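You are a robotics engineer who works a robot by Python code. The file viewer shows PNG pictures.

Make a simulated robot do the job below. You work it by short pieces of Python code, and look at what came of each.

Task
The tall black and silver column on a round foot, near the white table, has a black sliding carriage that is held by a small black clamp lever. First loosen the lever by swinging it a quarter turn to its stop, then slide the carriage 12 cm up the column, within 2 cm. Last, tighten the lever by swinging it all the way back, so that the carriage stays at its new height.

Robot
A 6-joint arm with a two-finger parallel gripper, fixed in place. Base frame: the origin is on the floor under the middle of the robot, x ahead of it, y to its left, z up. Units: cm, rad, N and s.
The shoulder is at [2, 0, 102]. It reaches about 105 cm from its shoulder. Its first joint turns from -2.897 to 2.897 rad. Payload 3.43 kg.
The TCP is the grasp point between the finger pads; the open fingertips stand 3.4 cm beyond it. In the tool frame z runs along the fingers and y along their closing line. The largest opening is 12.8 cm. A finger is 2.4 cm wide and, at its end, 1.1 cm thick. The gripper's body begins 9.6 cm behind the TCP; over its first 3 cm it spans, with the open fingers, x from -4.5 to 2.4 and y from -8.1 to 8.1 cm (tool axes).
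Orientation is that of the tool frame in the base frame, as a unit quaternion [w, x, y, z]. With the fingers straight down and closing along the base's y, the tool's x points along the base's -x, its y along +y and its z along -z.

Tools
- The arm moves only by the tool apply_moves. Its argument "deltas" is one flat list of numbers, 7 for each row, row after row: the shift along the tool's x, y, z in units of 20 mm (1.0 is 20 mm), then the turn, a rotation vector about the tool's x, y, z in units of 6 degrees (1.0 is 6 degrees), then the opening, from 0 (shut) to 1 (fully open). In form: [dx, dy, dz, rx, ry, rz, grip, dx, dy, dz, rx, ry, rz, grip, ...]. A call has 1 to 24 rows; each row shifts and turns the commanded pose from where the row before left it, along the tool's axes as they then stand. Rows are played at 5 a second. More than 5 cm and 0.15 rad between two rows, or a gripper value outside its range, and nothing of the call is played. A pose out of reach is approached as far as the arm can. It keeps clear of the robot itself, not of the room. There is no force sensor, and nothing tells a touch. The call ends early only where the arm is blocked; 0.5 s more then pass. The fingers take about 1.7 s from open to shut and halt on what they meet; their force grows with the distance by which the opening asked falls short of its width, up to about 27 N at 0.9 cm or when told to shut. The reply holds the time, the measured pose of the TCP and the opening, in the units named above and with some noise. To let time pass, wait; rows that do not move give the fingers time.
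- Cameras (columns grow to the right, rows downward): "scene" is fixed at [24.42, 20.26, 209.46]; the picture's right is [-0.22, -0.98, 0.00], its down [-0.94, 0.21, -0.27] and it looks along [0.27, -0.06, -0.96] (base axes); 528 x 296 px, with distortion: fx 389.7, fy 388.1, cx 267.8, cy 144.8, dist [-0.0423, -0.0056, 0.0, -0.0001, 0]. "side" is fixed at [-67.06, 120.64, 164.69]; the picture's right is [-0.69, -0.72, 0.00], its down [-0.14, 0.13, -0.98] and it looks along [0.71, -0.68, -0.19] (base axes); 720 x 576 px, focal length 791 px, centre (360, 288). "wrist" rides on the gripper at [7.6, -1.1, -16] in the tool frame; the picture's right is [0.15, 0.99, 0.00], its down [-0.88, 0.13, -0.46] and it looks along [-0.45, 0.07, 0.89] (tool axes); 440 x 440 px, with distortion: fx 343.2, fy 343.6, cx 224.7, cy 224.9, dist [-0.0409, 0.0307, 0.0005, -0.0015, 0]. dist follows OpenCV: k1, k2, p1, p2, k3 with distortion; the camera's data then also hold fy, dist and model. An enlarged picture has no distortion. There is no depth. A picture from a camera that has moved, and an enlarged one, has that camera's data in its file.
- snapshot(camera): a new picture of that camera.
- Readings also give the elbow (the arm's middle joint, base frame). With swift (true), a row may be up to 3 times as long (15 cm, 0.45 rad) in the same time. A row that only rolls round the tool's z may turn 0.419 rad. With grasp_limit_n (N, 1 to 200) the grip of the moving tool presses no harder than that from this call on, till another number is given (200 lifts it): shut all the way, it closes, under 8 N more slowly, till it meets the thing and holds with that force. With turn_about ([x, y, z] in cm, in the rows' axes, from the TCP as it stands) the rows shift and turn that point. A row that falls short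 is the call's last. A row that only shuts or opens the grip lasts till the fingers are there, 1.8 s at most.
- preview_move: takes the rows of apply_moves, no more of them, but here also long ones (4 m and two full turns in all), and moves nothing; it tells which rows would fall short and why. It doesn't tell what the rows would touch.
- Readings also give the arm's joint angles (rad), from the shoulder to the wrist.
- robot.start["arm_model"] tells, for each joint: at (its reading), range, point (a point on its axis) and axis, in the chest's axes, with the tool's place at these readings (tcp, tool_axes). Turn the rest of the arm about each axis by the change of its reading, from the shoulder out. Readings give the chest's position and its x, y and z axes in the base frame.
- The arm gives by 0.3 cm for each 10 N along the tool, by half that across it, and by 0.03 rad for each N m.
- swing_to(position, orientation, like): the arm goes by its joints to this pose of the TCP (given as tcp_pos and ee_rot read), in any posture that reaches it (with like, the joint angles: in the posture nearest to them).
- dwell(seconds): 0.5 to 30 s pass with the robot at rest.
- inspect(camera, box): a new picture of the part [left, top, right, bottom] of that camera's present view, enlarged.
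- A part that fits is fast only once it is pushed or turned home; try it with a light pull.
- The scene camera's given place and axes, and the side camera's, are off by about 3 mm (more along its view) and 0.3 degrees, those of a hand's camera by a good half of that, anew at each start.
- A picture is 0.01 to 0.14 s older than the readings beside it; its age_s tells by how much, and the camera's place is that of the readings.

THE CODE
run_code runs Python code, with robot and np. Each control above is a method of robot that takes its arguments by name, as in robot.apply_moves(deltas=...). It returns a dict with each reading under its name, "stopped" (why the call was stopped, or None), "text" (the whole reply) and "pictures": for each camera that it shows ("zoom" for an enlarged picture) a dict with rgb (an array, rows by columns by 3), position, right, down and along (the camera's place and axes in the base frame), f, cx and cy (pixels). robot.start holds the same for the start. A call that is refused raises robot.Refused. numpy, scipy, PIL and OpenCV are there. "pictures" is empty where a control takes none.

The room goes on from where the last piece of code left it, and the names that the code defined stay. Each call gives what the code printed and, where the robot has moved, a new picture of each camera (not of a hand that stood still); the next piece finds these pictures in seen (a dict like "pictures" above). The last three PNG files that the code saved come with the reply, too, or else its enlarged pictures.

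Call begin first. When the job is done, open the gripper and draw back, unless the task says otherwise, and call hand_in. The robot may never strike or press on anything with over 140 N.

Request:
begin()

```text
The code runs in /workdir/runs/start0.
time: 0.0
tcp_pos: [33.35, -3.12, 128.14]
ee_rot: [0.0, -0.001, 1.0, 0.0]
gripper_width: 12.81
joint angles: [0.096, -0.276, 0.0, 1.642, 0.0, 1.773, -0.096]
elbow: [-5.03, 0.64, 141.26]
chest position: [0.03, 0.01, 101.81]
chest axes: [[1.0, 0.0, -0.0001], [0.0, 1.0, 0.0], [0.0001, 0.0, 1.0]]
at 0 s; pictures: scene, wrist, side
```

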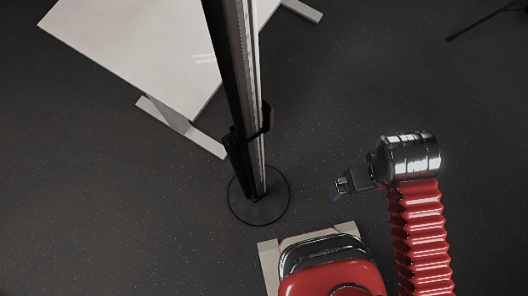

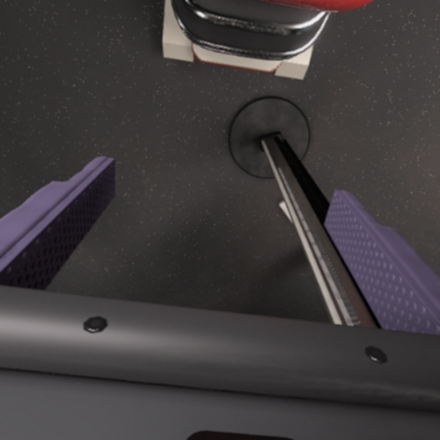

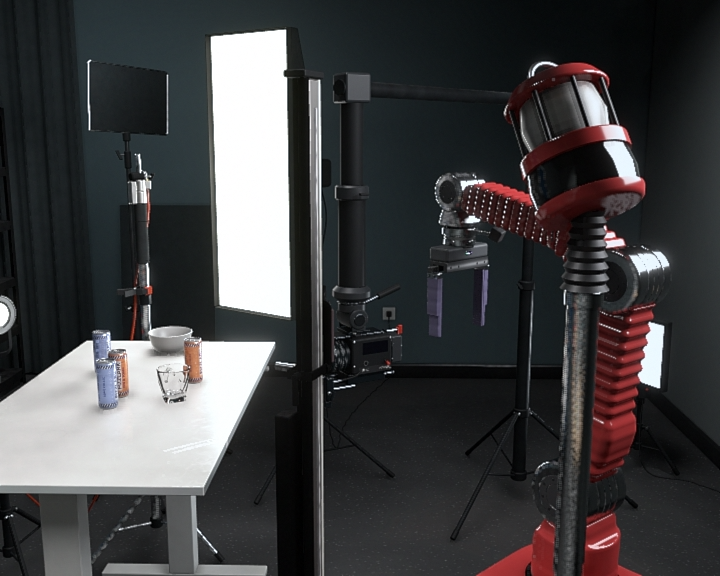

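```python
print(robot.start.keys())
print(robot.start['arm_model'])
for k,v in robot.start['pictures'].items():
    print(k,{a:b for a,b in v.items() if a!='rgb'})
from PIL import Image
r=robot.inspect(camera='side',box=[250,300,410,440]); Image.fromarray(r['pictures']['zoom']['rgb']).save('a.png')
print(r['text'])
r=robot.inspect(camera='scene',box=[200,80,310,180]); Image.fromarray(r['pictures']['zoom']['rgb']).save('b.png')
r=robot.inspect(camera='side',box=[180,20,420,576]); Image.fromarray(r['pictures']['zoom']['rgb']).save('c.png')
```

```text
dict_keys(['stopped', 'text', 'time', 'tcp_pos', 'ee_rot', 'gripper_width', 'joint angles', 'elbow', 'chest position', 'chest axes', 'pictures', 'arm_model'])
{'at': [0.09599, -0.27524, 0.0, 1.64305, 0.00017, 1.7736, -0.09599], 'range': [[-2.86234, 2.86234], [-1.46608, 2.05949], [0.0, 0.0], [0.03491, 2.56563], [-2.86234, 2.86234], [-2.00713, 2.00713], [-3.00197, 3.00197]], 'point': [[1.99, 0.0, -17.35], [1.99, 0.0, 0.15], [-1.25, 0.31, 11.65], [-4.96, 0.67, 39.58], [6.76, -0.46, 46.09], [33.39, -3.03, 51.6], [33.39, -3.03, 44.6]], 'axis': [[0.0001, 0.0, -1.0], [0.0959, 0.9954, 0.0], [0.0, 0.0, 0.0], [0.0959, 0.9954, 0.0], [0.9749, -0.0939, 0.2018], [0.0959, 0.9954, 0.0002], [0.0004, 0.0002, -1.0]], 'slides': [False, False, False, False, False, False, False], 'tcp': [33.4, -3.02, 26.5], 'tool_axes': [[-1.0, 0.0, -0.0004], [0.0, 1.0, 0.0002], [0.0004, 0.0002, -1.0]]}
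scene {'position': array([ 24.42,  20.26, 209.46]), 'right': array([-0.2163, -0.9763,  0.    ]), 'down': array([-0.9396,  0.2082, -0.2718]), 'along': array([ 0.2654, -0.0588, -0.9623]), 'f': 389.7, 'cx': 267.8, 'cy': 144.8, 'fy': 388.1, 'dist': array([-0.0423, -0.0056,  0.    , -0.0001,  0.    ]), 'model': 'radial', 'age_s': 0.091}
wrist {'position': array([ 25.87,  -3.98, 144.19]), 'right': array([-1.450e-01,  9.894e-01, -6.000e-04]), 'down': array([0.8799, 0.1291, 0.4573]), 'along': array([ 0.4526,  0.0659, -0.8893]), 'f': 343.2, 'cx': 224.7, 'cy': 224.9, 'fy': 343.6, 'dist': array([-0.0409,  0.0307,  0.0005, -0.0015,  0.    ]), 'model': 'radial', 'age_s': 0.031}
side {'position': array([-67.06, 120.64, 164.69]), 'right': array([-0.691 , -0.7229,  0.    ]), 'down': array([-0.1388,  0.1327, -0.9814]), 'along': array([ 0.7094, -0.6781, -0.192 ]), 'f': 791.3, 'cx': 360.0, 'cy': 288.0, 'age_s': 0.126}
4.11 times; it has an f, cx and cy of its own
at 0 s; pictures: a.png, b.png, c.png
```

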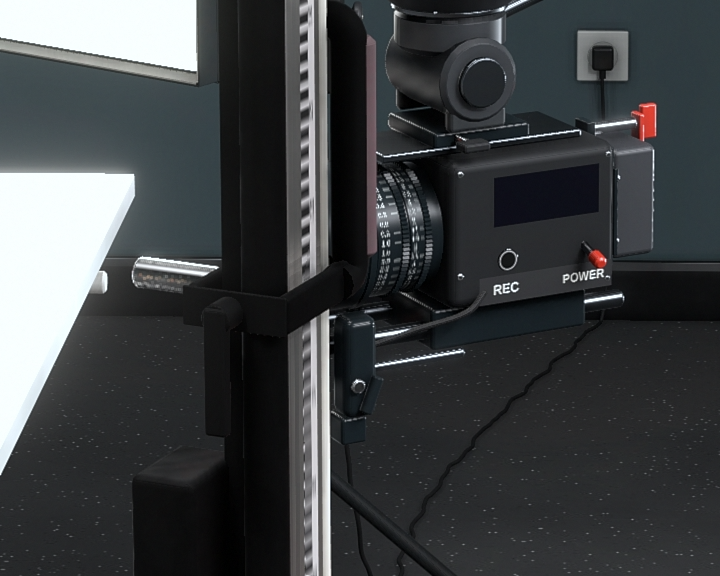

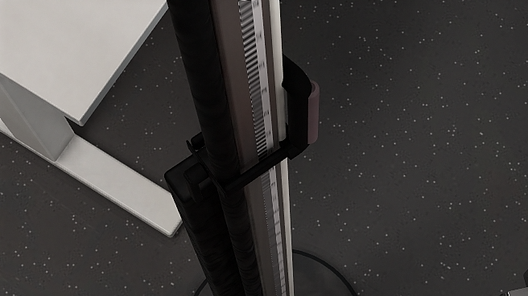

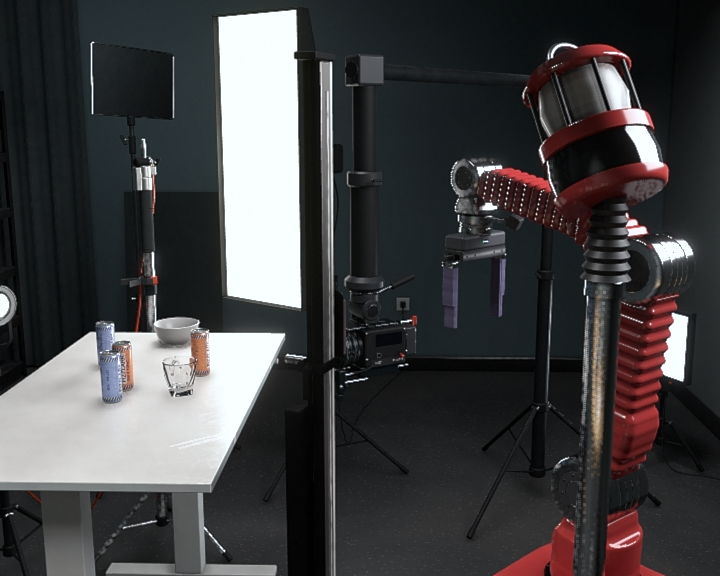

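```python
import cv2
def bright(rgb,g=0.5):
    return (255*(rgb/255.0)**g).astype(np.uint8)
Z={}
def zoom(cam,box,name,g=0.5,scale=1.5):
    r=robot.inspect(camera=cam,box=box); p=r['pictures']['zoom']; Z[name]=p
    im=bright(p['rgb'],g)
    if scale!=1: im=cv2.resize(im,None,fx=scale,fy=scale,interpolation=cv2.INTER_CUBIC)
    Image.fromarray(im).save(name+'.png'); print(name,p['rgb'].shape,{a:b for a,b in p.items() if a!='rgb'})
    return p
zoom('side',[255,310,375,406],'a',0.45)
zoom('scene',[205,95,293,155],'b',0.45,2)
zoom('side',[245,230,395,470],'c',0.45)
```

```text
a (576, 720, 3) {'position': array([-67.06, 120.64, 164.69]), 'right': array([-0.691 , -0.7229,  0.    ]), 'down': array([-0.1388,  0.1327, -0.9814]), 'along': array([ 0.7094, -0.6781, -0.192 ]), 'f': 4747.6, 'cx': 630.0, 'cy': -132.0, 'age_s': 0.126}
b (296, 528, 3) {'position': array([ 24.42,  20.26, 209.46]), 'right': array([-0.2163, -0.9763,  0.    ]), 'down': array([-0.9396,  0.2082, -0.2718]), 'along': array([ 0.2654, -0.0588, -0.9623]), 'f': 1913.4, 'cx': 356.3, 'cy': 245.7, 'age_s': 0.091}
c (576, 720, 3) {'position': array([-67.06, 120.64, 164.69]), 'right': array([-0.691 , -0.7229,  0.    ]), 'down': array([-0.1388,  0.1327, -0.9814]), 'along': array([ 0.7094, -0.6781, -0.192 ]), 'f': 1899.1, 'cx': 456.0, 'cy': 139.2, 'age_s': 0.126}
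at 0 s; pictures: a.png, b.png, c.png
```

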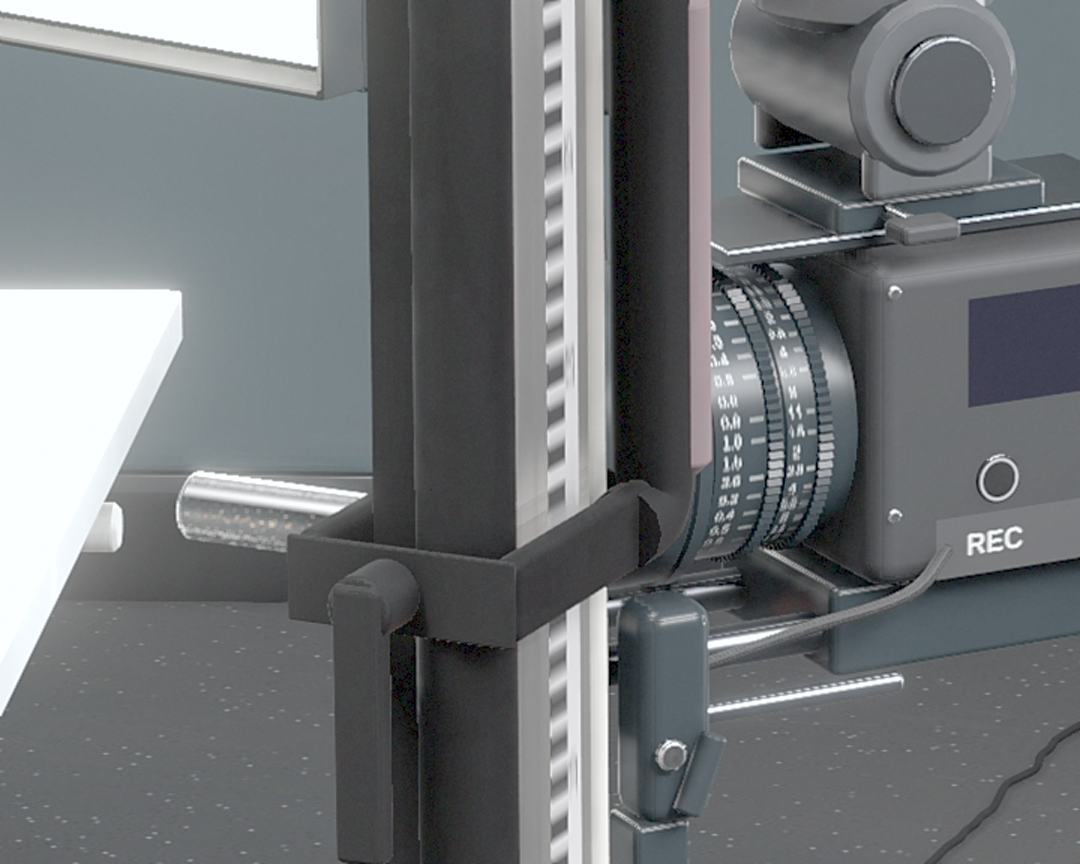

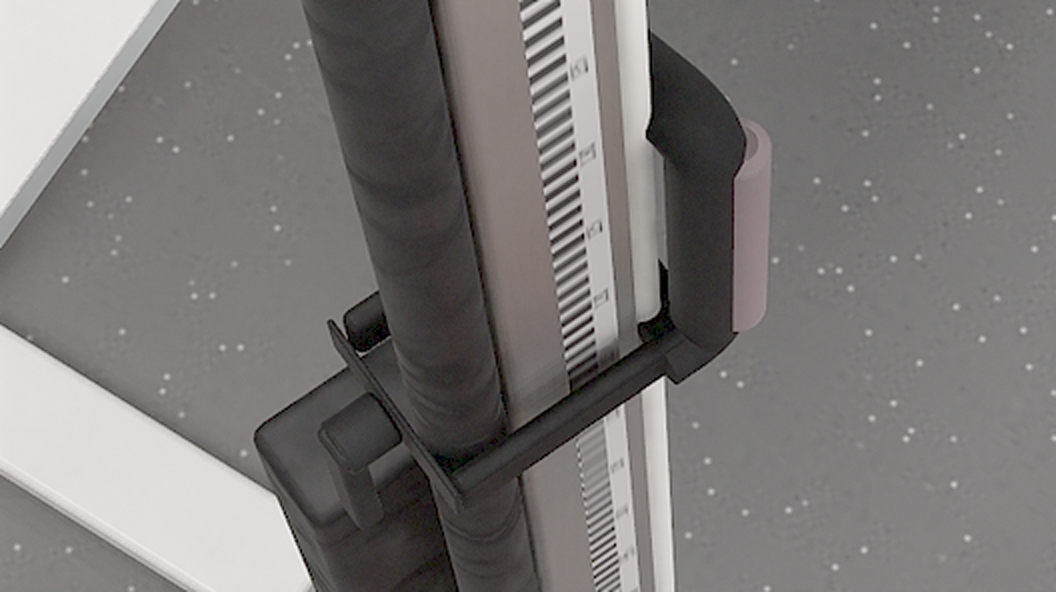

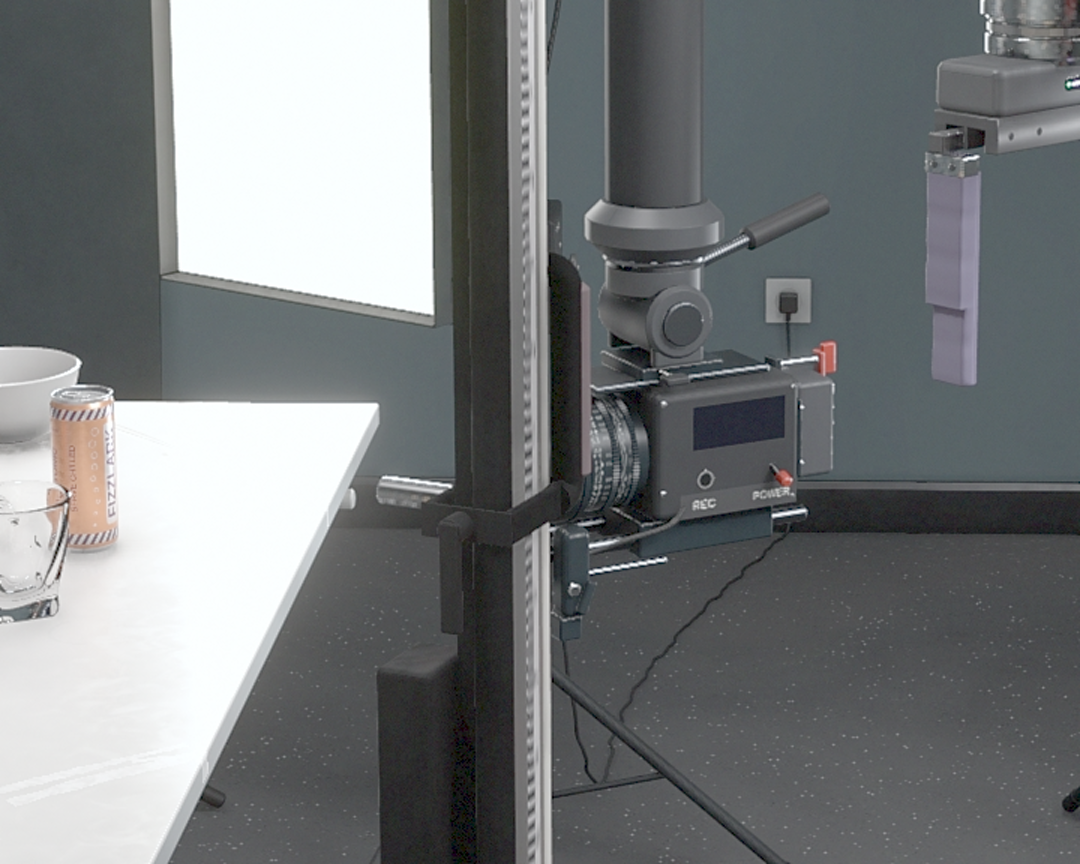

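```python
def ray(p,u,v):
    fy=p.get('fy',p['f'])
    if 'dist' in p:
        K=np.array([[p['f'],0,p['cx']],[0,fy,p['cy']],[0,0,1]])
        x,y=cv2.undistortPoints(np.array([[[u,v]]],float),K,np.array(p['dist'],float))[0,0]
    else: x,y=(u-p['cx'])/p['f'],(v-p['cy'])/fy
    d=x*np.array(p['right'])+y*np.array(p['down'])+np.array(p['along'])
    return np.array(p['position'],float),d/np.linalg.norm(d)
def tri(*rs):
    A=np.zeros((3,3));b=np.zeros(3)
    for o,d in rs:
        M=np.eye(3)-np.outer(d,d);A+=M;b+=M@o
    x=np.linalg.solve(A,b)
    return x.round(2),[round(float(np.linalg.norm(np.cross(x-o,d))),2) for o,d in rs]
def proj(p,X):
    X=np.atleast_2d(X)-np.array(p['position'])
    c=np.stack([X@p['right'],X@p['down'],X@p['along']],1)
    fy=p.get('fy',p['f'])
    K=np.array([[p['f'],0,p['cx']],[0,fy,p['cy']],[0,0,1]])
    uv,_=cv2.projectPoints(c,np.zeros(3),np.zeros(3),K,np.array(p.get('dist',np.zeros(5)),float))
    return uv[:,0]
def R_(n,u,v,s): return ray(Z[n],(u+.5)/s-.5,(v+.5)/s-.5)
print('near corner',tri(R_('a',514,565,1.5),R_('b',461,492,2)))
print('far corner',tri(R_('a',290,537,1.5),R_('b',331,321,2)))
print('lever top',tri(R_('a',355,588,1.5),R_('b',336,445,2)))
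print('lever tip',tri(R_('a',363,860,1.5),R_('b',368,522,2)))
print('pink top',tri(R_('c',586,287,1.5),R_('b',757,145,2)))
print('pink bot',tri(R_('a',700,467,1.5),R_('b',752,325,2)))
print('box top',tri(R_('c',378,670,1.5),R_('b',256,436,2)))
print('collar right',tri(R_('a',640,483,1.5),R_('b',678,340,2)))
```

```text
near corner (array([ 51.37,  20.83, 116.88]), [0.06, 0.06])
far corner (array([ 56.52,  23.17, 116.89]), [0.06, 0.06])
lever top (array([ 53.42,  23.72, 116.48]), [0.11, 0.11])
lever tip (array([ 53.21,  23.62, 110.05]), [0.25, 0.25])
pink top (array([ 54.5 ,  12.5 , 128.25]), [0.09, 0.09])
pink bot (array([ 54.09,  12.74, 116.95]), [0.08, 0.08])
box top (array([ 56.96,  26.18, 107.47]), [0.12, 0.12])
collar right (array([ 54.09,  14.65, 116.95]), [0.06, 0.06])
at 0 s; pictures: none, as the robot has not moved
```

```python
from scipy.spatial.transform import Rotation as Rot
from scipy.optimize import least_squares
AM=robot.start['arm_model']; CH=np.array(robot.start['chest position'])
at=np.array(AM['at']); rng=np.array(AM['range']); PT=np.array(AM['point']); AX=np.array(AM['axis'])
print(AM['tool_axes'])
def fk(q,allp=False):
    R=np.eye(3);t=np.zeros(3);pts=[]
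    for i in range(7):
        pts.append(R@PT[i]+t+CH)
        if i==2: continue
        Ri=Rot.from_rotvec(AX[i]/np.linalg.norm(AX[i])*(q[i]-at[i])).as_matrix()
        t=t+R@(PT[i]-Ri@PT[i]); R=R@Ri
    p=R@np.array(AM['tcp'])+t+CH; Rt=R@np.array(AM['tool_axes']).T
    return (p,Rt,np.array(pts)) if allp else (p,Rt)
idx=[0,1,3,4,5,6]
def ik(p,R,q0,bounded=False):
    def f(x):
        q=np.zeros(7);q[idx]=x
        pp,RR=fk(q)
        return np.r_[pp-p,30*Rot.from_matrix(RR@R.T).as_rotvec()]
    kw={}
    x0=np.array(q0)[idx]
    if bounded: kw['bounds']=(rng[idx,0],rng[idx,1]); x0=np.clip(x0,rng[idx,0]+1e-3,rng[idx,1]-1e-3)
    s=least_squares(f,x0,**kw); q=np.zeros(7);q[idx]=s.x
    return q,np.linalg.norm(s.fun)
def allik(p,R,n=25):
    out=[];rs=np.random.RandomState(0)
    for k in range(n):
        q0=rs.uniform(rng[:,0],rng[:,1]); q0[0]=rs.uniform(-1.2,0.3);q0[1]=rs.uniform(-0.5,1)
        q,e=ik(p,R,q0)
        q=(q+np.pi)%(2*np.pi)-np.pi
        if e<0.05 and abs(q[0])<1.6 and not any(np.abs(q-o).max()<0.02 for o in out): out.append(q)
    return [(q.round(2),bool(np.all((q>=rng[:,0]-1e-6)&(q<=rng[:,1]+1e-6)))) for q in out if q[3]>0]
UP=np.array([0,0,1.])
def frame(z,xhint):
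    z=np.array(z,float);z/=np.linalg.norm(z);x=np.array(xhint,float);x=x-z*(x@z);x/=np.linalg.norm(x)
    return np.stack([x,np.cross(z,x),z],1)
a=np.radians(24.4); e1=np.array([np.cos(a),np.sin(a),0]); nn=np.array([-np.sin(a),np.cos(a),0])
hub=np.array([53.42,23.72,116.0])
for nm,xh in [('up',UP),('dn',-UP),('e1',e1),('-e1',-e1)]:
    for dz in (0,12):
        print(nm,dz,allik(hub+nn*2+UP*(dz-3),frame(-nn,xh),12))
for t in (20,30,40):
    z=e1*np.cos(np.radians(t))-UP*np.sin(np.radians(t))
    print('look',t,allik(np.array([38,15,117.]),frame(z,-UP),12))
```

```text
[[-1.0, 0.0, -0.0004], [0.0, 1.0, 0.0002], [0.0004, 0.0002, -1.0]]
up 0 [(array([-0.88,  0.64,  0.  ,  1.5 , -1.31,  1.95, -0.95]), True), (array([-0.88,  0.64,  0.  ,  1.5 ,  1.83, -1.95,  2.2 ]), True)]
up 12 [(array([-0.88,  0.53,  0.  ,  1.37, -1.41,  2.  , -1.21]), True), (array([-0.88,  0.53,  0.  ,  1.37,  1.73, -2.  ,  1.94]), True)]
dn 0 [(array([-0.88,  0.64,  0.  ,  1.51, -1.31,  1.95,  2.2 ]), True), (array([-0.88,  0.64,  0.  ,  1.51,  1.83, -1.95, -0.95]), True)]
dn 12 [(array([-0.88,  0.53,  0.  ,  1.37, -1.41,  2.  ,  1.94]), True), (array([-0.88,  0.53,  0.  ,  1.37,  1.73, -2.  , -1.21]), True)]
e1 0 [(array([-0.88,  0.64,  0.  ,  1.51, -1.31,  1.95, -2.52]), True), (array([-0.88,  0.64,  0.  ,  1.5 ,  1.83, -1.95,  0.62]), True)]
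e1 12 [(array([-0.88,  0.53,  0.  ,  1.37, -1.41,  2.  , -2.78]), True), (array([-0.88,  0.53,  0.  ,  1.37,  1.73, -2.  ,  0.37]), True)]
-e1 0 [(array([-0.88,  0.64,  0.  ,  1.51, -1.31,  1.95,  0.62]), True), (array([-0.88,  0.64,  0.  ,  1.5 ,  1.83, -1.95, -2.52]), True)]
-e1 12 [(array([-0.88,  0.53,  0.  ,  1.37, -1.41,  2.  ,  0.37]), True), (array([-0.88,  0.53,  0.  ,  1.37,  1.73, -2.  , -2.78]), True)]
look 20 [(array([-0.35, -0.74,  0.  ,  2.62,  1.06,  0.09, -1.09]), False), (array([-0.35, -0.74,  0.  ,  2.62, -2.08, -0.09,  2.05]), False)]
look 30 [(array([-0.36, -0.7 ,  0.  ,  2.51,  0.21,  0.3 , -0.24]), True), (array([-0.35, -0.7 ,  0.  ,  2.51, -2.93, -0.3 ,  2.9 ]), False)]
look 40 [(array([-0.36, -0.64,  0.  ,  2.39,  0.09,  0.52, -0.12]), True), (array([-0.36, -0.64,  0.  ,  2.39, -3.05, -0.52,  3.02]), False)]
at 0 s; pictures: none, as the robot has not moved
```

```python
def q2R(q): return Rot.from_quat([q[1],q[2],q[3],q[0]]).as_matrix()
def R2q(R):
    q=Rot.from_matrix(R).as_quat(); return [float(q[3]),float(q[0]),float(q[1]),float(q[2])]
S={'p':np.array(robot.start['tcp_pos'],float),'R':q2R(robot.start['ee_rot']),'g':1.0,'q':np.array(robot.start['joint angles'])}
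def report(r,quiet=False):
    S['mp']=np.array(r['tcp_pos'],float);S['mR']=q2R(r['ee_rot']);S['q']=np.array(r['joint angles']);S['w']=r['gripper_width']
    dp=S['mp']-S['p'];dr=Rot.from_matrix(S['R'].T@S['mR']).as_rotvec()
    if not quiet: print('t',r['time'],'stop',r['stopped'],'p',S['mp'],'err',dp.round(2),'roterr(tool,deg)',np.degrees(dr).round(1),'w',S['w'],'q',S['q'].round(2))
    if r['stopped']: print(r['text'])
def rows_for(poses,g):
    p,R=S['p'],S['R'];rows=[]
    for p2,R2 in poses:
        rows.append(list(R.T@(p2-p)/2)+list(Rot.from_matrix(R.T@R2).as_rotvec()/np.radians(6))+[g]);p,R=p2,R2
    return rows
def interp(p,R,step=2.5,astep=6,p0=None,R0=None):
    p0=S['p'] if p0 is None else p0; R0=S['R'] if R0 is None else R0
    rv=Rot.from_matrix(R0.T@R).as_rotvec()
    n=max(1,int(np.ceil(max(np.linalg.norm(p-p0)/step,np.degrees(np.linalg.norm(rv))/astep))))
    return [(p0+(p-p0)*k/n,R0@Rot.from_rotvec(rv*k/n).as_matrix()) for k in range(1,n+1)]
def play(poses,g=None,quiet=False,**kw):
    g=S['g'] if g is None else g
    for i in range(0,len(poses),24):
        ch=poses[i:i+24]
        r=robot.apply_moves(deltas=[float(x) for row in rows_for(ch,g) for x in row],**kw)
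        S['p'],S['R'],S['g']=ch[-1][0].copy(),ch[-1][1].copy(),g
        report(r,quiet)
        if r['stopped'] or np.linalg.norm(S['mp']-S['p'])>1.5:
            print('!!! STOP/SHORT',r['text']); S['p'],S['R']=S['mp'].copy(),S['mR'].copy(); r['bad']=True; return r
    return r
def goto(p,R=None,g=None,step=2.5,astep=6,**kw):
    R=S['R'] if R is None else R
    return play(interp(np.array(p,float),R,step,astep),g,**kw)
def prev(poses):
    r=robot.preview_move(deltas=[float(x) for row in rows_for(poses,S['g']) for x in row]); print(r['text'])
def checkpath(poses):
    q=S['q'].copy()
    for p,R in poses:
        q,e=ik(p,R,q); ok=np.all((q>=rng[:,0])&(q<=rng[:,1]))
        print(p.round(1),q.round(2),ok,round(e,2))
def grip(g,**kw):
    return play([(S['p'],S['R'])],g,**kw)
def snap(cam,name,g=0.5,scale=2):
    r=robot.snapshot(camera=cam);p=r['pictures'][cam];Z[name]=p
    im=cv2.resize(bright(p['rgb'],g),None,fx=scale,fy=scale,interpolation=cv2.INTER_CUBIC)
    Image.fromarray(im).save(name+'.png');return p
t=np.radians(35); Rl=frame(e1*np.cos(t)-UP*np.sin(t),-UP)
ps=interp(np.array([38,15,117.]),Rl)
checkpath(ps); prev(ps)
play(ps)
snap('wrist','w1')
```

```text
[ 33.8  -1.3 127. ] [ 0.06 -0.33  0.    1.73  0.03  1.66 -0.1 ] True 0.0
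[ 34.3   0.5 125.9] [ 0.03 -0.39  0.    1.8   0.05  1.54 -0.1 ] True 0.0
[ 34.7   2.3 124.8] [-0.01 -0.44  0.    1.88  0.07  1.42 -0.11] True 0.0
[ 35.2   4.1 123.7] [-0.06 -0.49  0.    1.96  0.09  1.3  -0.11] True 0.0
[ 35.7   5.9 122.6] [-0.1  -0.54  0.    2.05  0.11  1.17 -0.12] True 0.0
[ 36.1   7.8 121.5] [-0.15 -0.58  0.    2.13  0.12  1.03 -0.12] True 0.0
[ 36.6   9.6 120.3] [-0.2  -0.62  0.    2.21  0.12  0.89 -0.13] True 0.0
[ 37.1  11.4 119.2] [-0.26 -0.65  0.    2.29  0.13  0.74 -0.14] True 0.0
[ 37.5  13.2 118.1] [-0.31 -0.67  0.    2.37  0.13  0.58 -0.15] True 0.0
[ 38.  15. 117.] [-0.36 -0.67  0.    2.45  0.14  0.41 -0.16] True 0.0
every row is in reach
t 3.1 stop None p [ 38.12  15.03 117.13] err [0.12 0.03 0.13] roterr(tool,deg) [-0.1 -0.1  0.2] w 12.81 q [-0.37 -0.67  0.    2.44  0.12  0.41 -0.14]
at 3 s; pictures: scene, wrist, side, w1.png
```

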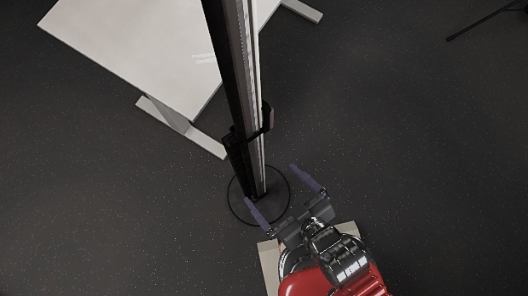

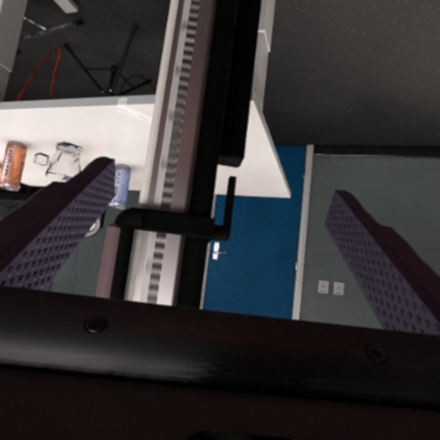

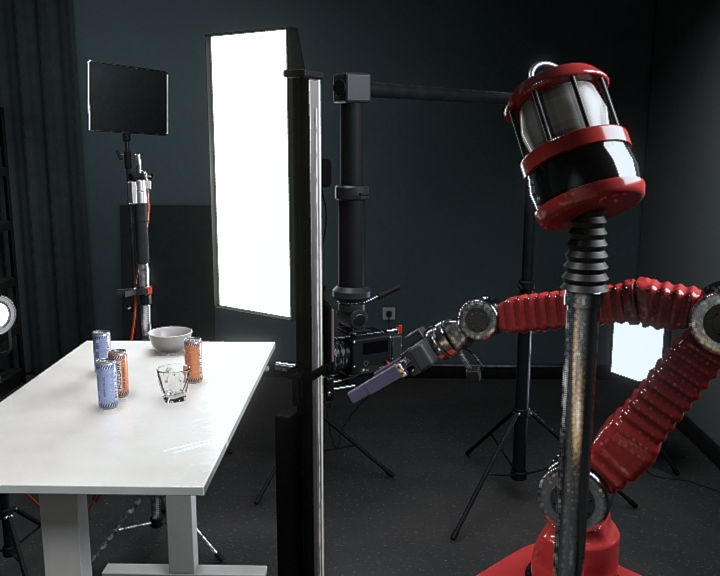

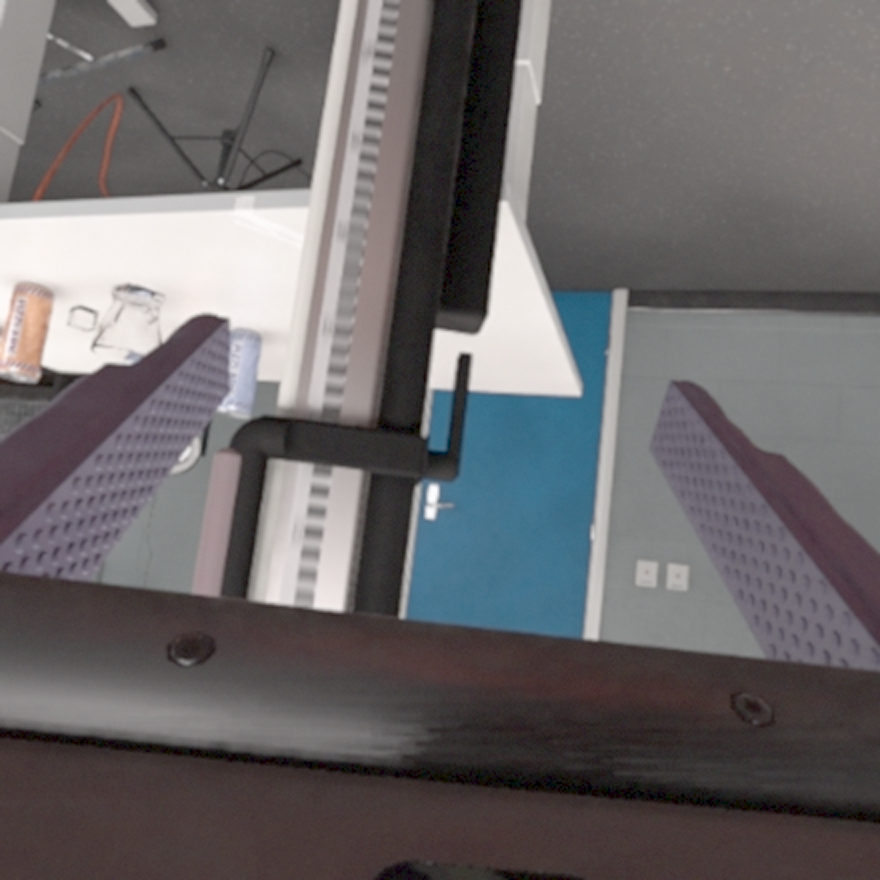

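```python
zoom('wrist',[170,150,270,250],'w1z',0.45,2)
t=np.radians(28); Rl2=frame(e1*np.cos(t)-UP*np.sin(t),-UP)
ps=interp(np.array([39,13,127.]),Rl2)
checkpath(ps); play(ps)
snap('wrist','w2')
zoom('wrist',[110,110,310,310],'w2z',0.45,2)
```

```text
w1z (440, 440, 3) {'position': array([ 22.76,   7.11, 120.04]), 'right': array([-0.4825,  0.8681, -0.1163]), 'down': array([0.0663, 0.1686, 0.9835]), 'along': array([ 0.8734,  0.4667, -0.1388]), 'f': 1505.8, 'cx': 240.5, 'cy': 329.4, 'age_s': 0.04}
[ 38.2  14.6 119. ] [-0.33 -0.69  0.    2.42  0.18  0.44 -0.22] True 0.0
[ 38.4  14.2 121. ] [-0.31 -0.7   0.    2.38  0.23  0.46 -0.27] True 0.0
[ 38.6  13.8 123. ] [-0.28 -0.7   0.    2.35  0.27  0.48 -0.32] True 0.0
[ 38.8  13.4 125. ] [-0.25 -0.71  0.    2.32  0.32  0.5  -0.37] True 0.0
[ 39.  13. 127.] [-0.22 -0.71  0.    2.28  0.36  0.53 -0.41] True 0.0
t 4.7 stop None p [ 39.09  13.16 127.21] err [0.09 0.16 0.21] roterr(tool,deg) [ 0.   0.2 -0.1] w 12.81 q [-0.24 -0.7   0.    2.27  0.33  0.53 -0.38]
w2z (440, 440, 3) {'position': array([ 23.39,   5.05, 128.06]), 'right': array([-0.4711,  0.8725, -0.1298]), 'down': array([-0.0417,  0.125 ,  0.9913]), 'along': array([ 0.8812,  0.4723, -0.0225]), 'f': 749.8, 'cx': 252.0, 'cy': 252.9, 'age_s': 0.039}
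at 5 s; pictures: scene, wrist, side, w1z.png, w2.png, w2z.png
```

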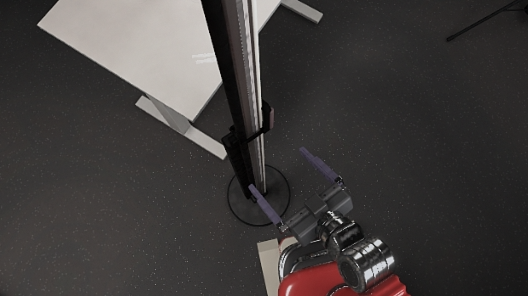

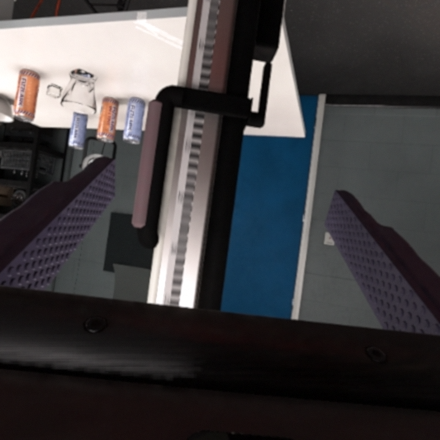

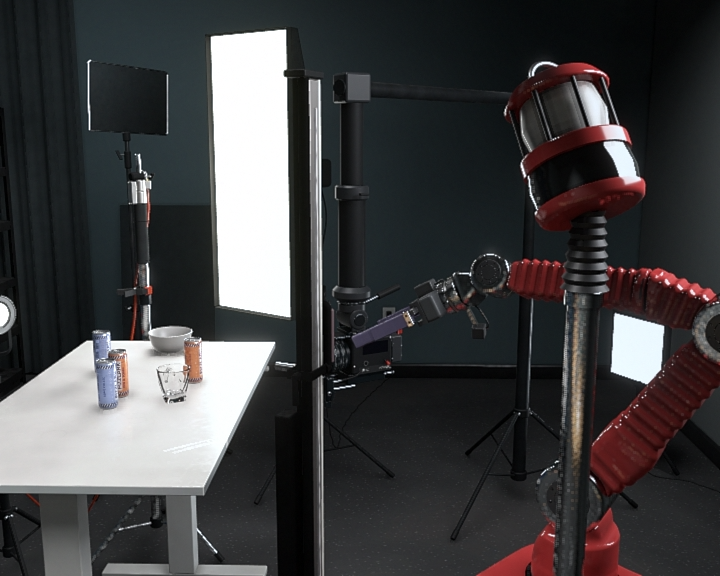

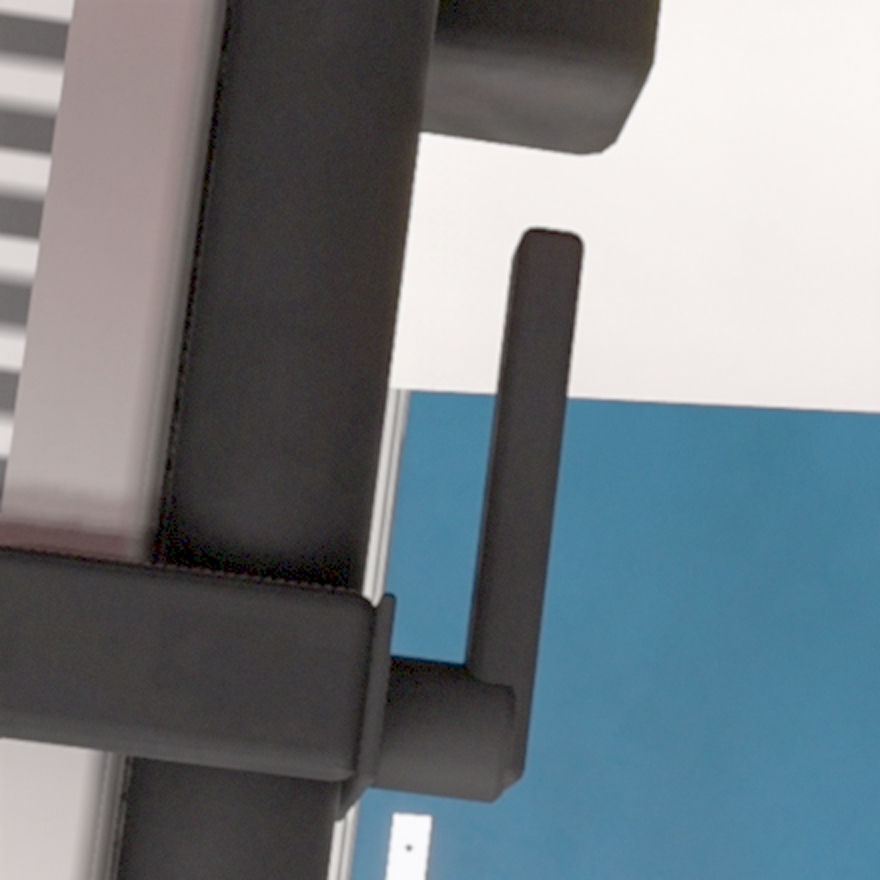

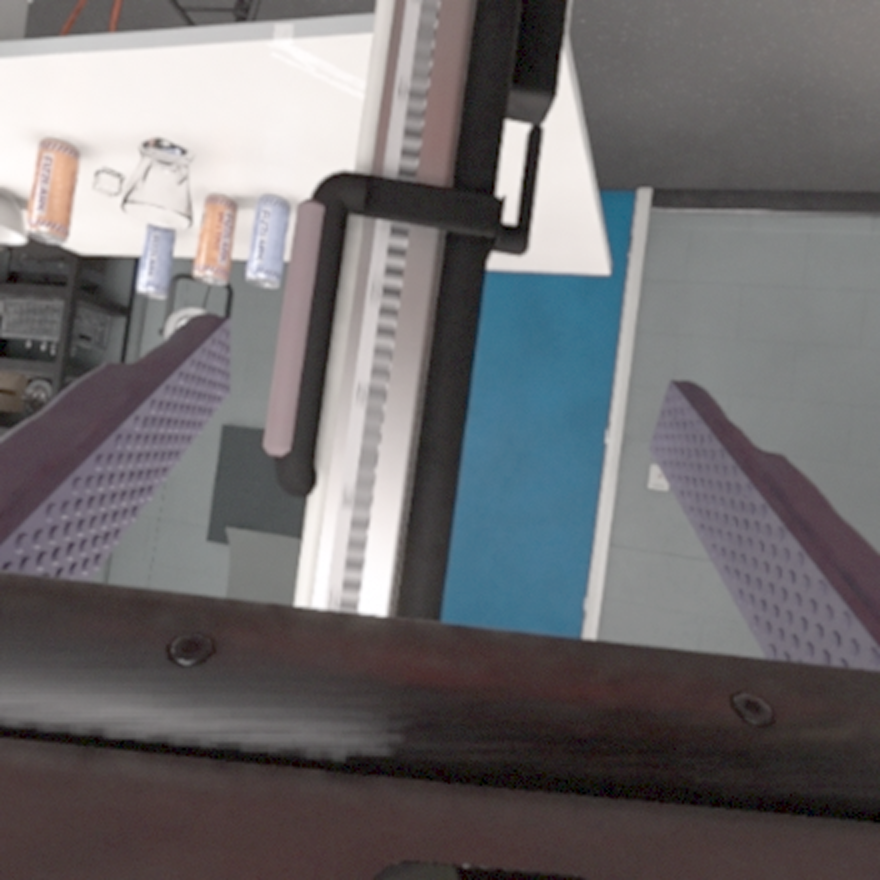

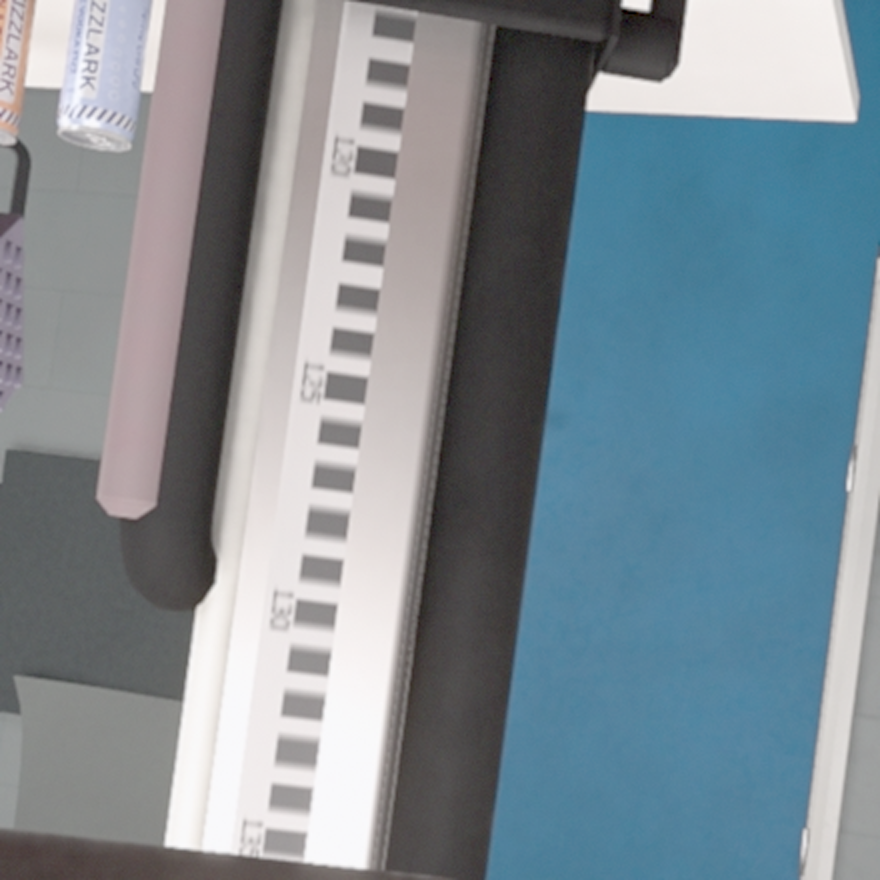

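```python
def P(u,v,z): return u*e1+v*nn+z*UP
def UVZ(p): p=np.array(p); return np.array([p@e1,p@nn,p[2]]).round(2)
st=robot.start['pictures']
x,e=tri(ray(st['scene'],192,121),ray(st['side'],204,487)); print('table corner?',x,e,UVZ(x))
x,e=tri(ray(st['scene'],192,121),ray(Z['w1'],290,197)); print('table corner?',x,e,UVZ(x))
x,e=tri(ray(st['side'],204,487),ray(Z['w1'],290,197)); print('table corner?',x,e,UVZ(x))
x,e=tri(ray(st['scene'],38,26),ray(Z['w1'],290,197)); print('table corner?',x,e,UVZ(x))
def app(az,pitch):
    az,pitch=np.radians([az,pitch]); return (-nn*np.cos(az)+e1*np.sin(az))*np.cos(pitch)-UP*np.sin(pitch)
q0=np.array([-0.88,0.64,0,1.5,-1.31,1.95,-0.95])
for az,pt in [(0,0),(6,0),(0,15),(6,6),(10,0)]:
    out=[]
    for (u,z) in [(58.4,112),(54.4,116),(62.4,116),(58.4,124),(54.4,128),(62.4,128)]:
        d=app(az,pt); q,e=ik(P(u,-1.8,z)-3.4*d,frame(d,UP),q0); out.append(round(q[5],2))
    print(az,pt,out)
for az,pt,back in [(20,0,10),(25,0,12),(15,0,6)]:
    d=app(az,pt); print(az,allik(P(58.4,-0.5,114)-(3.4+back)*d,frame(d,UP),10))
```

```text
table corner? [70.57 35.29 90.14] [0.08, 0.08] [78.85  2.99 90.14]
table corner? [ 61.45  34.73 108.93] [2.55, 2.55] [ 70.31   6.24 108.93]
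table corner? [ 62.06  41.26 101.6 ] [6.06, 6.06] [ 73.56  11.94 101.6 ]
table corner? [117.99  83.13  90.43] [0.08, 0.08] [141.79  26.96  90.43]
0 0 [np.float64(1.94), np.float64(1.97), np.float64(1.95), np.float64(1.99), np.float64(2.03), np.float64(1.99)]
6 0 [np.float64(1.86), np.float64(1.9), np.float64(1.87), np.float64(1.91), np.float64(1.95), np.float64(1.9)]
0 15 [np.float64(1.83), np.float64(1.87), np.float64(1.87), np.float64(1.93), np.float64(1.97), np.float64(1.96)]
6 6 [np.float64(1.81), np.float64(1.85), np.float64(1.83), np.float64(1.88), np.float64(1.92), np.float64(1.88)]
10 0 [np.float64(1.81), np.float64(1.84), np.float64(1.81), np.float64(1.85), np.float64(1.89), np.float64(1.84)]
20 [(array([-1.13,  0.49,  0.  ,  1.73, -1.35,  1.85, -0.89]), True), (array([-1.13,  0.49,  0.  ,  1.73,  1.79, -1.85,  2.25]), True)]
25 [(array([-1.18,  0.44,  0.  ,  1.82, -1.37,  1.81, -0.86]), True), (array([-1.18,  0.44,  0.  ,  1.82,  1.78, -1.81,  2.28]), True)]
15 [(array([-1.04,  0.53,  0.  ,  1.67, -1.36,  1.85, -0.91]), True), (array([-1.04,  0.53,  0.  ,  1.67,  1.78, -1.85,  2.23]), True)]
at 5 s; pictures: none, as the robot has not moved
```

```python
COL=P(58.5,-6.5,0)
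def toolpts(p,R):
    L=[[x,y,z] for x in(-1.2,1.2) for y in(-7.6,7.6) for z in(3.4,-3,-9)]+[[x,y,z] for x in(-4.5,2.4) for y in(-8.1,8.1) for z in(-9.6,-13)]+[[10,y,z] for y in(-4,3) for z in(-14,-19)]
    return p+np.array(L)@R.T
def clear(p,R):
    T=toolpts(p,R); return np.linalg.norm((T-COL)[:,:2],axis=1).min()
def jpath(qa,qb,step=3.0,astep=7):
    N=400;out=[];lp,lR=fk(qa)
    for k in range(1,N+1):
        p,R=fk(qa+(qb-qa)*k/N)
        if np.linalg.norm(p-lp)>step or np.degrees(Rot.from_matrix(lR.T@R).magnitude())>astep or k==N:
            out.append((p,R));lp,lR=p,R
    return out
d=app(18,5); pv=P(58.4,-0.5,113.5)-(3.4+9)*d; Rv=frame(d,UP)
qv,e=ik(pv,Rv,q0); print(qv.round(2))
qm=np.array([-1.0,-0.3,0,2.1,-0.3,0.7,-0.6])
ps=jpath(S['q'],qm)+jpath(qm,qv)
for p,R in ps: print(UVZ(p),round(clear(p,R),1))
```

```text
[-1.1   0.48  0.    1.68 -1.29  1.82 -0.94]
[ 41.97  -1.93 126.12] 12.6
[ 42.76   0.25 125.05] 10.9
[ 43.42   2.5  123.98] 10.0
[ 43.95   4.79 122.92] 10.1
[ 44.34   7.14 121.87] 11.4
[ 44.6    9.46 120.88] 12.8
[ 44.73  11.83 119.91] 14.9
[ 44.74  14.23 118.96] 17.4
[ 44.61  16.66 118.04] 20.2
[ 44.36  19.14 117.16] 23.3
[ 44.11  20.82 116.58] 25.5
[ 44.78  19.86 115.08] 24.6
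[ 45.44  18.79 113.79] 23.7
[ 46.13  17.64 112.72] 22.6
[ 46.82  16.46 111.89] 21.6
[ 47.54  15.28 111.28] 20.5
[ 48.27  14.14 110.9 ] 19.4
[ 49.04  13.05 110.73] 18.4
[ 49.82  12.08 110.77] 17.5
[ 50.61  11.28 111.  ] 16.8
[ 51.4   10.65 111.41] 16.3
[ 52.18  10.26 111.95] 16.0
[ 52.94  10.13 112.62] 15.7
[ 53.63  10.29 113.35] 15.4
[ 54.25  10.78 114.12] 15.5
[ 54.58  11.25 114.58] 15.7
at 5 s; pictures: none, as the robot has not moved
```

```python
ps[-1]=(pv,Rv)
prev(ps[:24])
play(ps)
snap('wrist','w3')
zoom('wrist',[150,60,290,200],'w3z',0.45,2)
```

```text
every row is in reach
t 10.0 stop None p [ 44.69  31.85 113.56] err [0.1  0.32 0.21] roterr(tool,deg) [-0.3 -0.2 -0.1] w 12.81 q [-1.09  0.39  0.    1.71 -1.17  1.69 -0.91]
t 10.7 stop None p [ 45.29  32.97 114.71] err [0.23 0.18 0.13] roterr(tool,deg) [-0.3 -0.4 -0.1] w 12.81 q [-1.1   0.48  0.    1.66 -1.29  1.82 -0.95]
w3z (440, 440, 3) {'position': array([ 35.89,  45.11, 123.74]), 'right': array([-0.7244, -0.6737,  0.1464]), 'down': array([-0.456 ,  0.3089, -0.8346]), 'along': array([ 0.5171, -0.6714, -0.531 ]), 'f': 1066.6, 'cx': 234.0, 'cy': 517.1, 'age_s': 0.024}
at 11 s; pictures: scene, wrist, side, w3.png, w3z.png
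```

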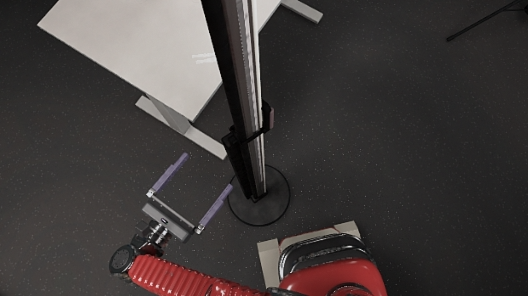

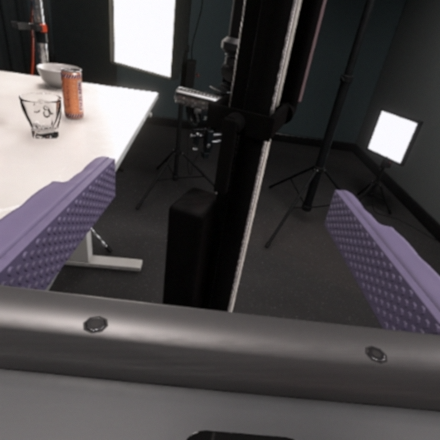

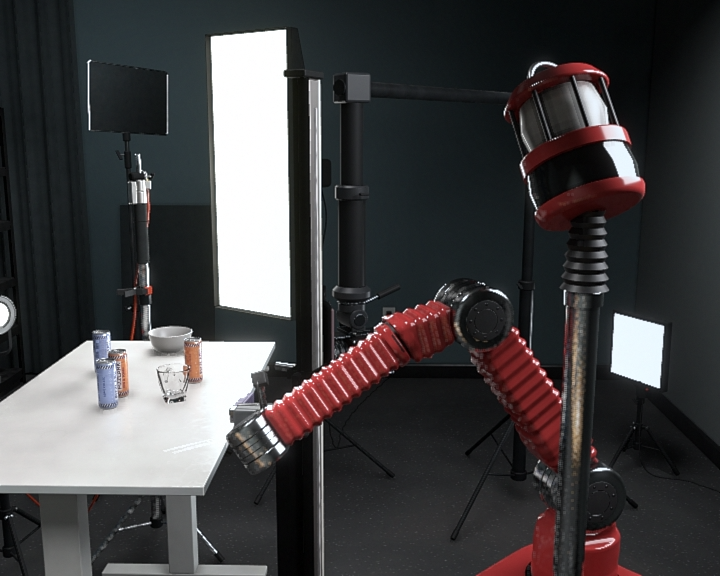

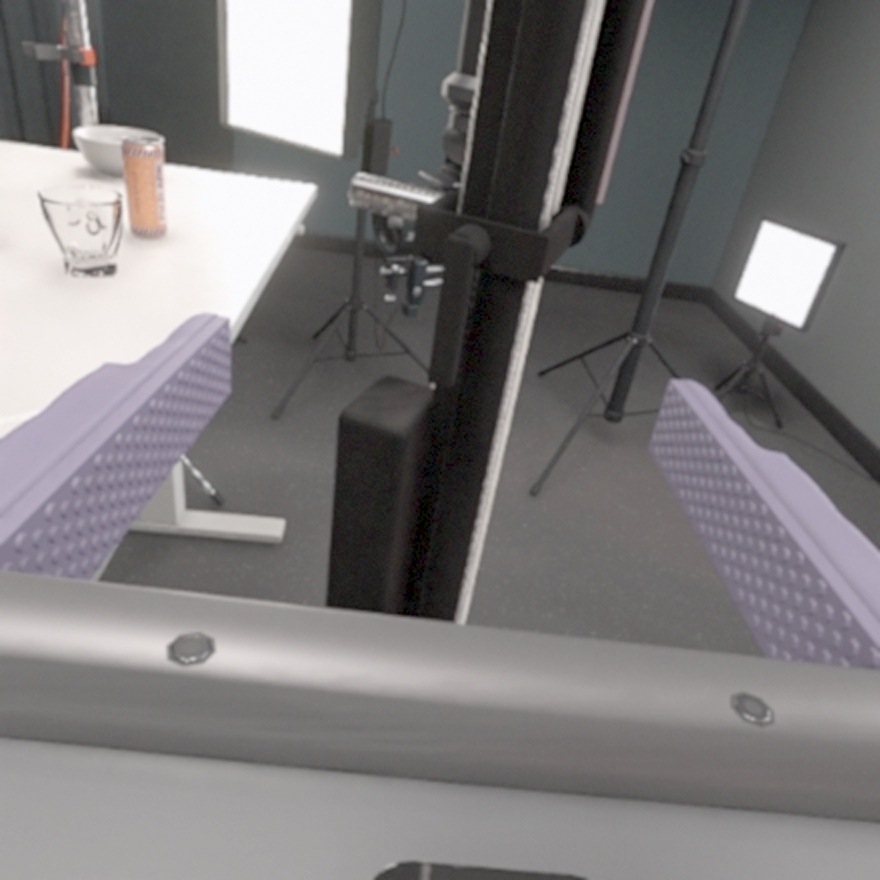

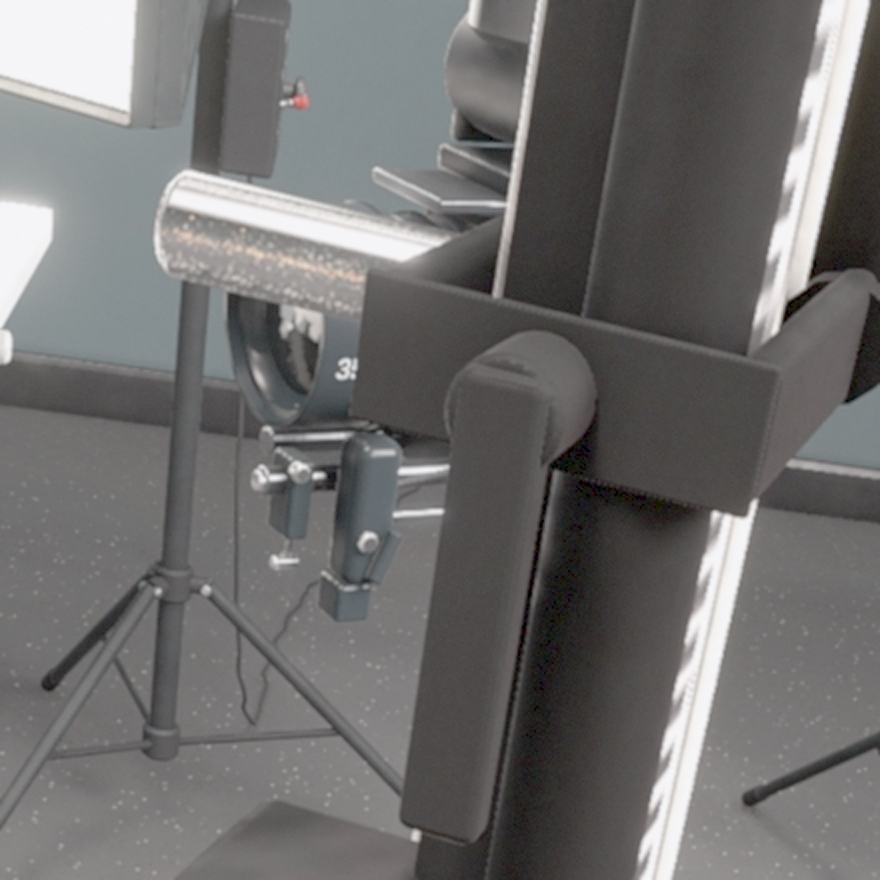

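```python
def T(name,*obs):
    x,e=tri(*[R_(*o) for o in obs]); print(name,x,UVZ(x),e); return x
A=T('near top',('w3z',779,370,2),('a',514,565,1.5),('b',461,492,2),('w1z',362,778,2))
A2=T('near top w',('w3z',779,370,2),('w1z',362,778,2))
B=T('far top',('w3z',368,268,2),('a',290,537,1.5),('b',331,321,2))
B2=T('far top w',('w3z',368,268,2),('w1z',342,818,2))
C=T('near bottom w',('w3z',746,515,2),('w1z',378,604,2))
D=T('far bottom w',('w3z',351,415,2),('w1z',393,596,2))
print(np.degrees(np.arctan2(*(B-A)[1::-1])),np.degrees(np.arctan2(*(B2-A2)[1::-1])),np.degrees(np.arctan2(*(D-C)[1::-1])))
T('tip outer near',('w3z',474,840,2),('w1z',580,236,2))
def onplane(n,u,v,s,nrm,c):
    o,d=R_(n,u,v,s); return o+d*(c-o@nrm)/(d@nrm)
for uv in [(583,240),(520,238),(524,770),(468,664),(497,800),(515,690),(378,788),(392,657)]:
    print(uv,UVZ(onplane('w1z',*uv,2,e1,58.2)))
for uv in [(466,378),(537,396),(402,822),(475,840),(447,405),(549,420),(497,364)]:
    print(uv,UVZ(onplane('w3z',*uv,2,nn,-0.5)))
# horizontal-line azimuth from one view
for n,p1,p2,s in [('w3z',(779,370),(368,268),2),('a',(514,565),(290,537),1.5),('b',(461,492),(331,321),2)]:
    x1=onplane(n,*p1,s,UP,116.85);x2=onplane(n,*p2,s,UP,116.85);print(n,np.degrees(np.arctan2(*(x2-x1)[1::-1])),np.linalg.norm(x2-x1))
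```

```text
near top [ 51.29  20.96 116.91] [ 55.37  -2.1  116.91] [0.13, 0.03, 0.17, 0.16]
near top w [ 51.25  21.1  116.91] [ 55.39  -1.96 116.91] [0.09, 0.09]
far top [ 56.59  23.2  116.84] [ 61.12  -2.25 116.84] [0.12, 0.05, 0.12]
far top w [ 56.51  23.46 116.93] [ 61.15  -1.98 116.93] [0.05, 0.05]
near bottom w [ 51.29  21.08 114.99] [ 55.42  -1.99 114.99] [0.14, 0.14]
far bottom w [ 56.35  23.59 114.52] [ 61.06  -1.8  114.52] [0.39, 0.39]
22.910937259712103 24.16430490468482 26.383592466231125
tip outer near [ 52.8   23.83 110.03] [ 5.7930e+01 -1.1000e-01  1.1003e+02] [0.07, 0.07]
(583, 240) [ 5.8200e+01 -7.0000e-02  1.1006e+02]
(520, 238) [ 58.2   -0.82 110.14]
(524, 770) [ 5.8200e+01 -4.0000e-02  1.1641e+02]
(468, 664) [ 58.2   -0.83 115.26]
(497, 800) [ 58.2   -0.31 116.79]
(515, 690) [ 58.2   -0.25 115.5 ]
(378, 788) [ 58.2   -1.69 116.82]
(392, 657) [ 58.2   -1.72 115.29]
(466, 378) [ 59.14  -0.5  116.17]
(537, 396) [ 58.16  -0.5  116.16]
(402, 822) [ 59.12  -0.5  109.7 ]
(475, 840) [ 58.    -0.5  109.75]
(447, 405) [ 59.34  -0.5  115.77]
(549, 420) [ 57.95  -0.5  115.9 ]
(497, 364) [ 58.75  -0.5  116.44]
w3z 21.67575604229293 5.837370351579393
a 23.977826874003 5.685526715492319
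b 24.35722322172593 5.655843543347504
at 11 s; pictures: none, as the robot has not moved
```

```python
np.set_printoptions(suppress=True,precision=3)
H={'u':58.35,'z':116.0}
dG=app(5,5)
def lever_pose(th,r=4.2,vtip=-1.35,back=0,dz=0):
    # th>0: tip swings toward the robot (-e1)
    th=np.radians(th); L=-UP*np.cos(th)-e1*np.sin(th)
    tip=P(H['u'],vtip,H['z']+dz)+r*L
    # closing axis square to the lever's length
    return tip-(3.4+back)*dG, frame(dG,-L)
p,R=lever_pose(0,back=3.5)
ps=interp(p,R,1.5,4); checkpath(ps)
play(ps,g=3.2/12.8)
robot.dwell(seconds=0.6)
snap('wrist','w4')
zoom('wrist',[160,70,290,200],'w4z',0.45,2)
zoom('scene',[195,105,283,165],'s4',0.45,2)
```

```text
[ 46.1  32.  114.1] [-1.07  0.5   0.    1.65 -1.28  1.83 -0.94] True 0.0
[ 47.2  31.2 113.7] [-1.04  0.53  0.    1.62 -1.28  1.84 -0.94] True 0.0
[ 48.2  30.4 113.3] [-1.01  0.55  0.    1.59 -1.27  1.86 -0.94] True 0.0
[ 49.3  29.6 112.8] [-0.98  0.58  0.    1.56 -1.26  1.87 -0.94] True 0.0
[ 50.3  28.9 112.4] [-0.95  0.61  0.    1.52 -1.25  1.89 -0.94] True 0.0
t 12.1 stop None p [ 50.43  28.87 112.57] err [0.11 0.01 0.17] roterr(tool,deg) [0.  0.  0.2] w 3.18 q [-0.95  0.6   0.    1.52 -1.25  1.89 -0.95]
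w4z (440, 440, 3) {'position': array([ 43.96,  42.9 , 121.7 ]), 'right': array([-0.855, -0.498,  0.144]), 'down': array([-0.373,  0.399, -0.838]), 'along': array([ 0.359, -0.77 , -0.527]), 'f': 1149.6, 'cx': 218.4, 'cy': 523.1, 'age_s': 0.031}
s4 (296, 528, 3) {'position': array([ 24.42,  20.26, 209.46]), 'right': array([-0.216, -0.976,  0.   ]), 'down': array([-0.94 ,  0.208, -0.272]), 'along': array([ 0.265, -0.059, -0.962]), 'f': 1913.4, 'cx': 405.5, 'cy': 196.5, 'age_s': 0.125}
at 13 s; pictures: scene, wrist, side, w4.png, w4z.png, s4.png
```

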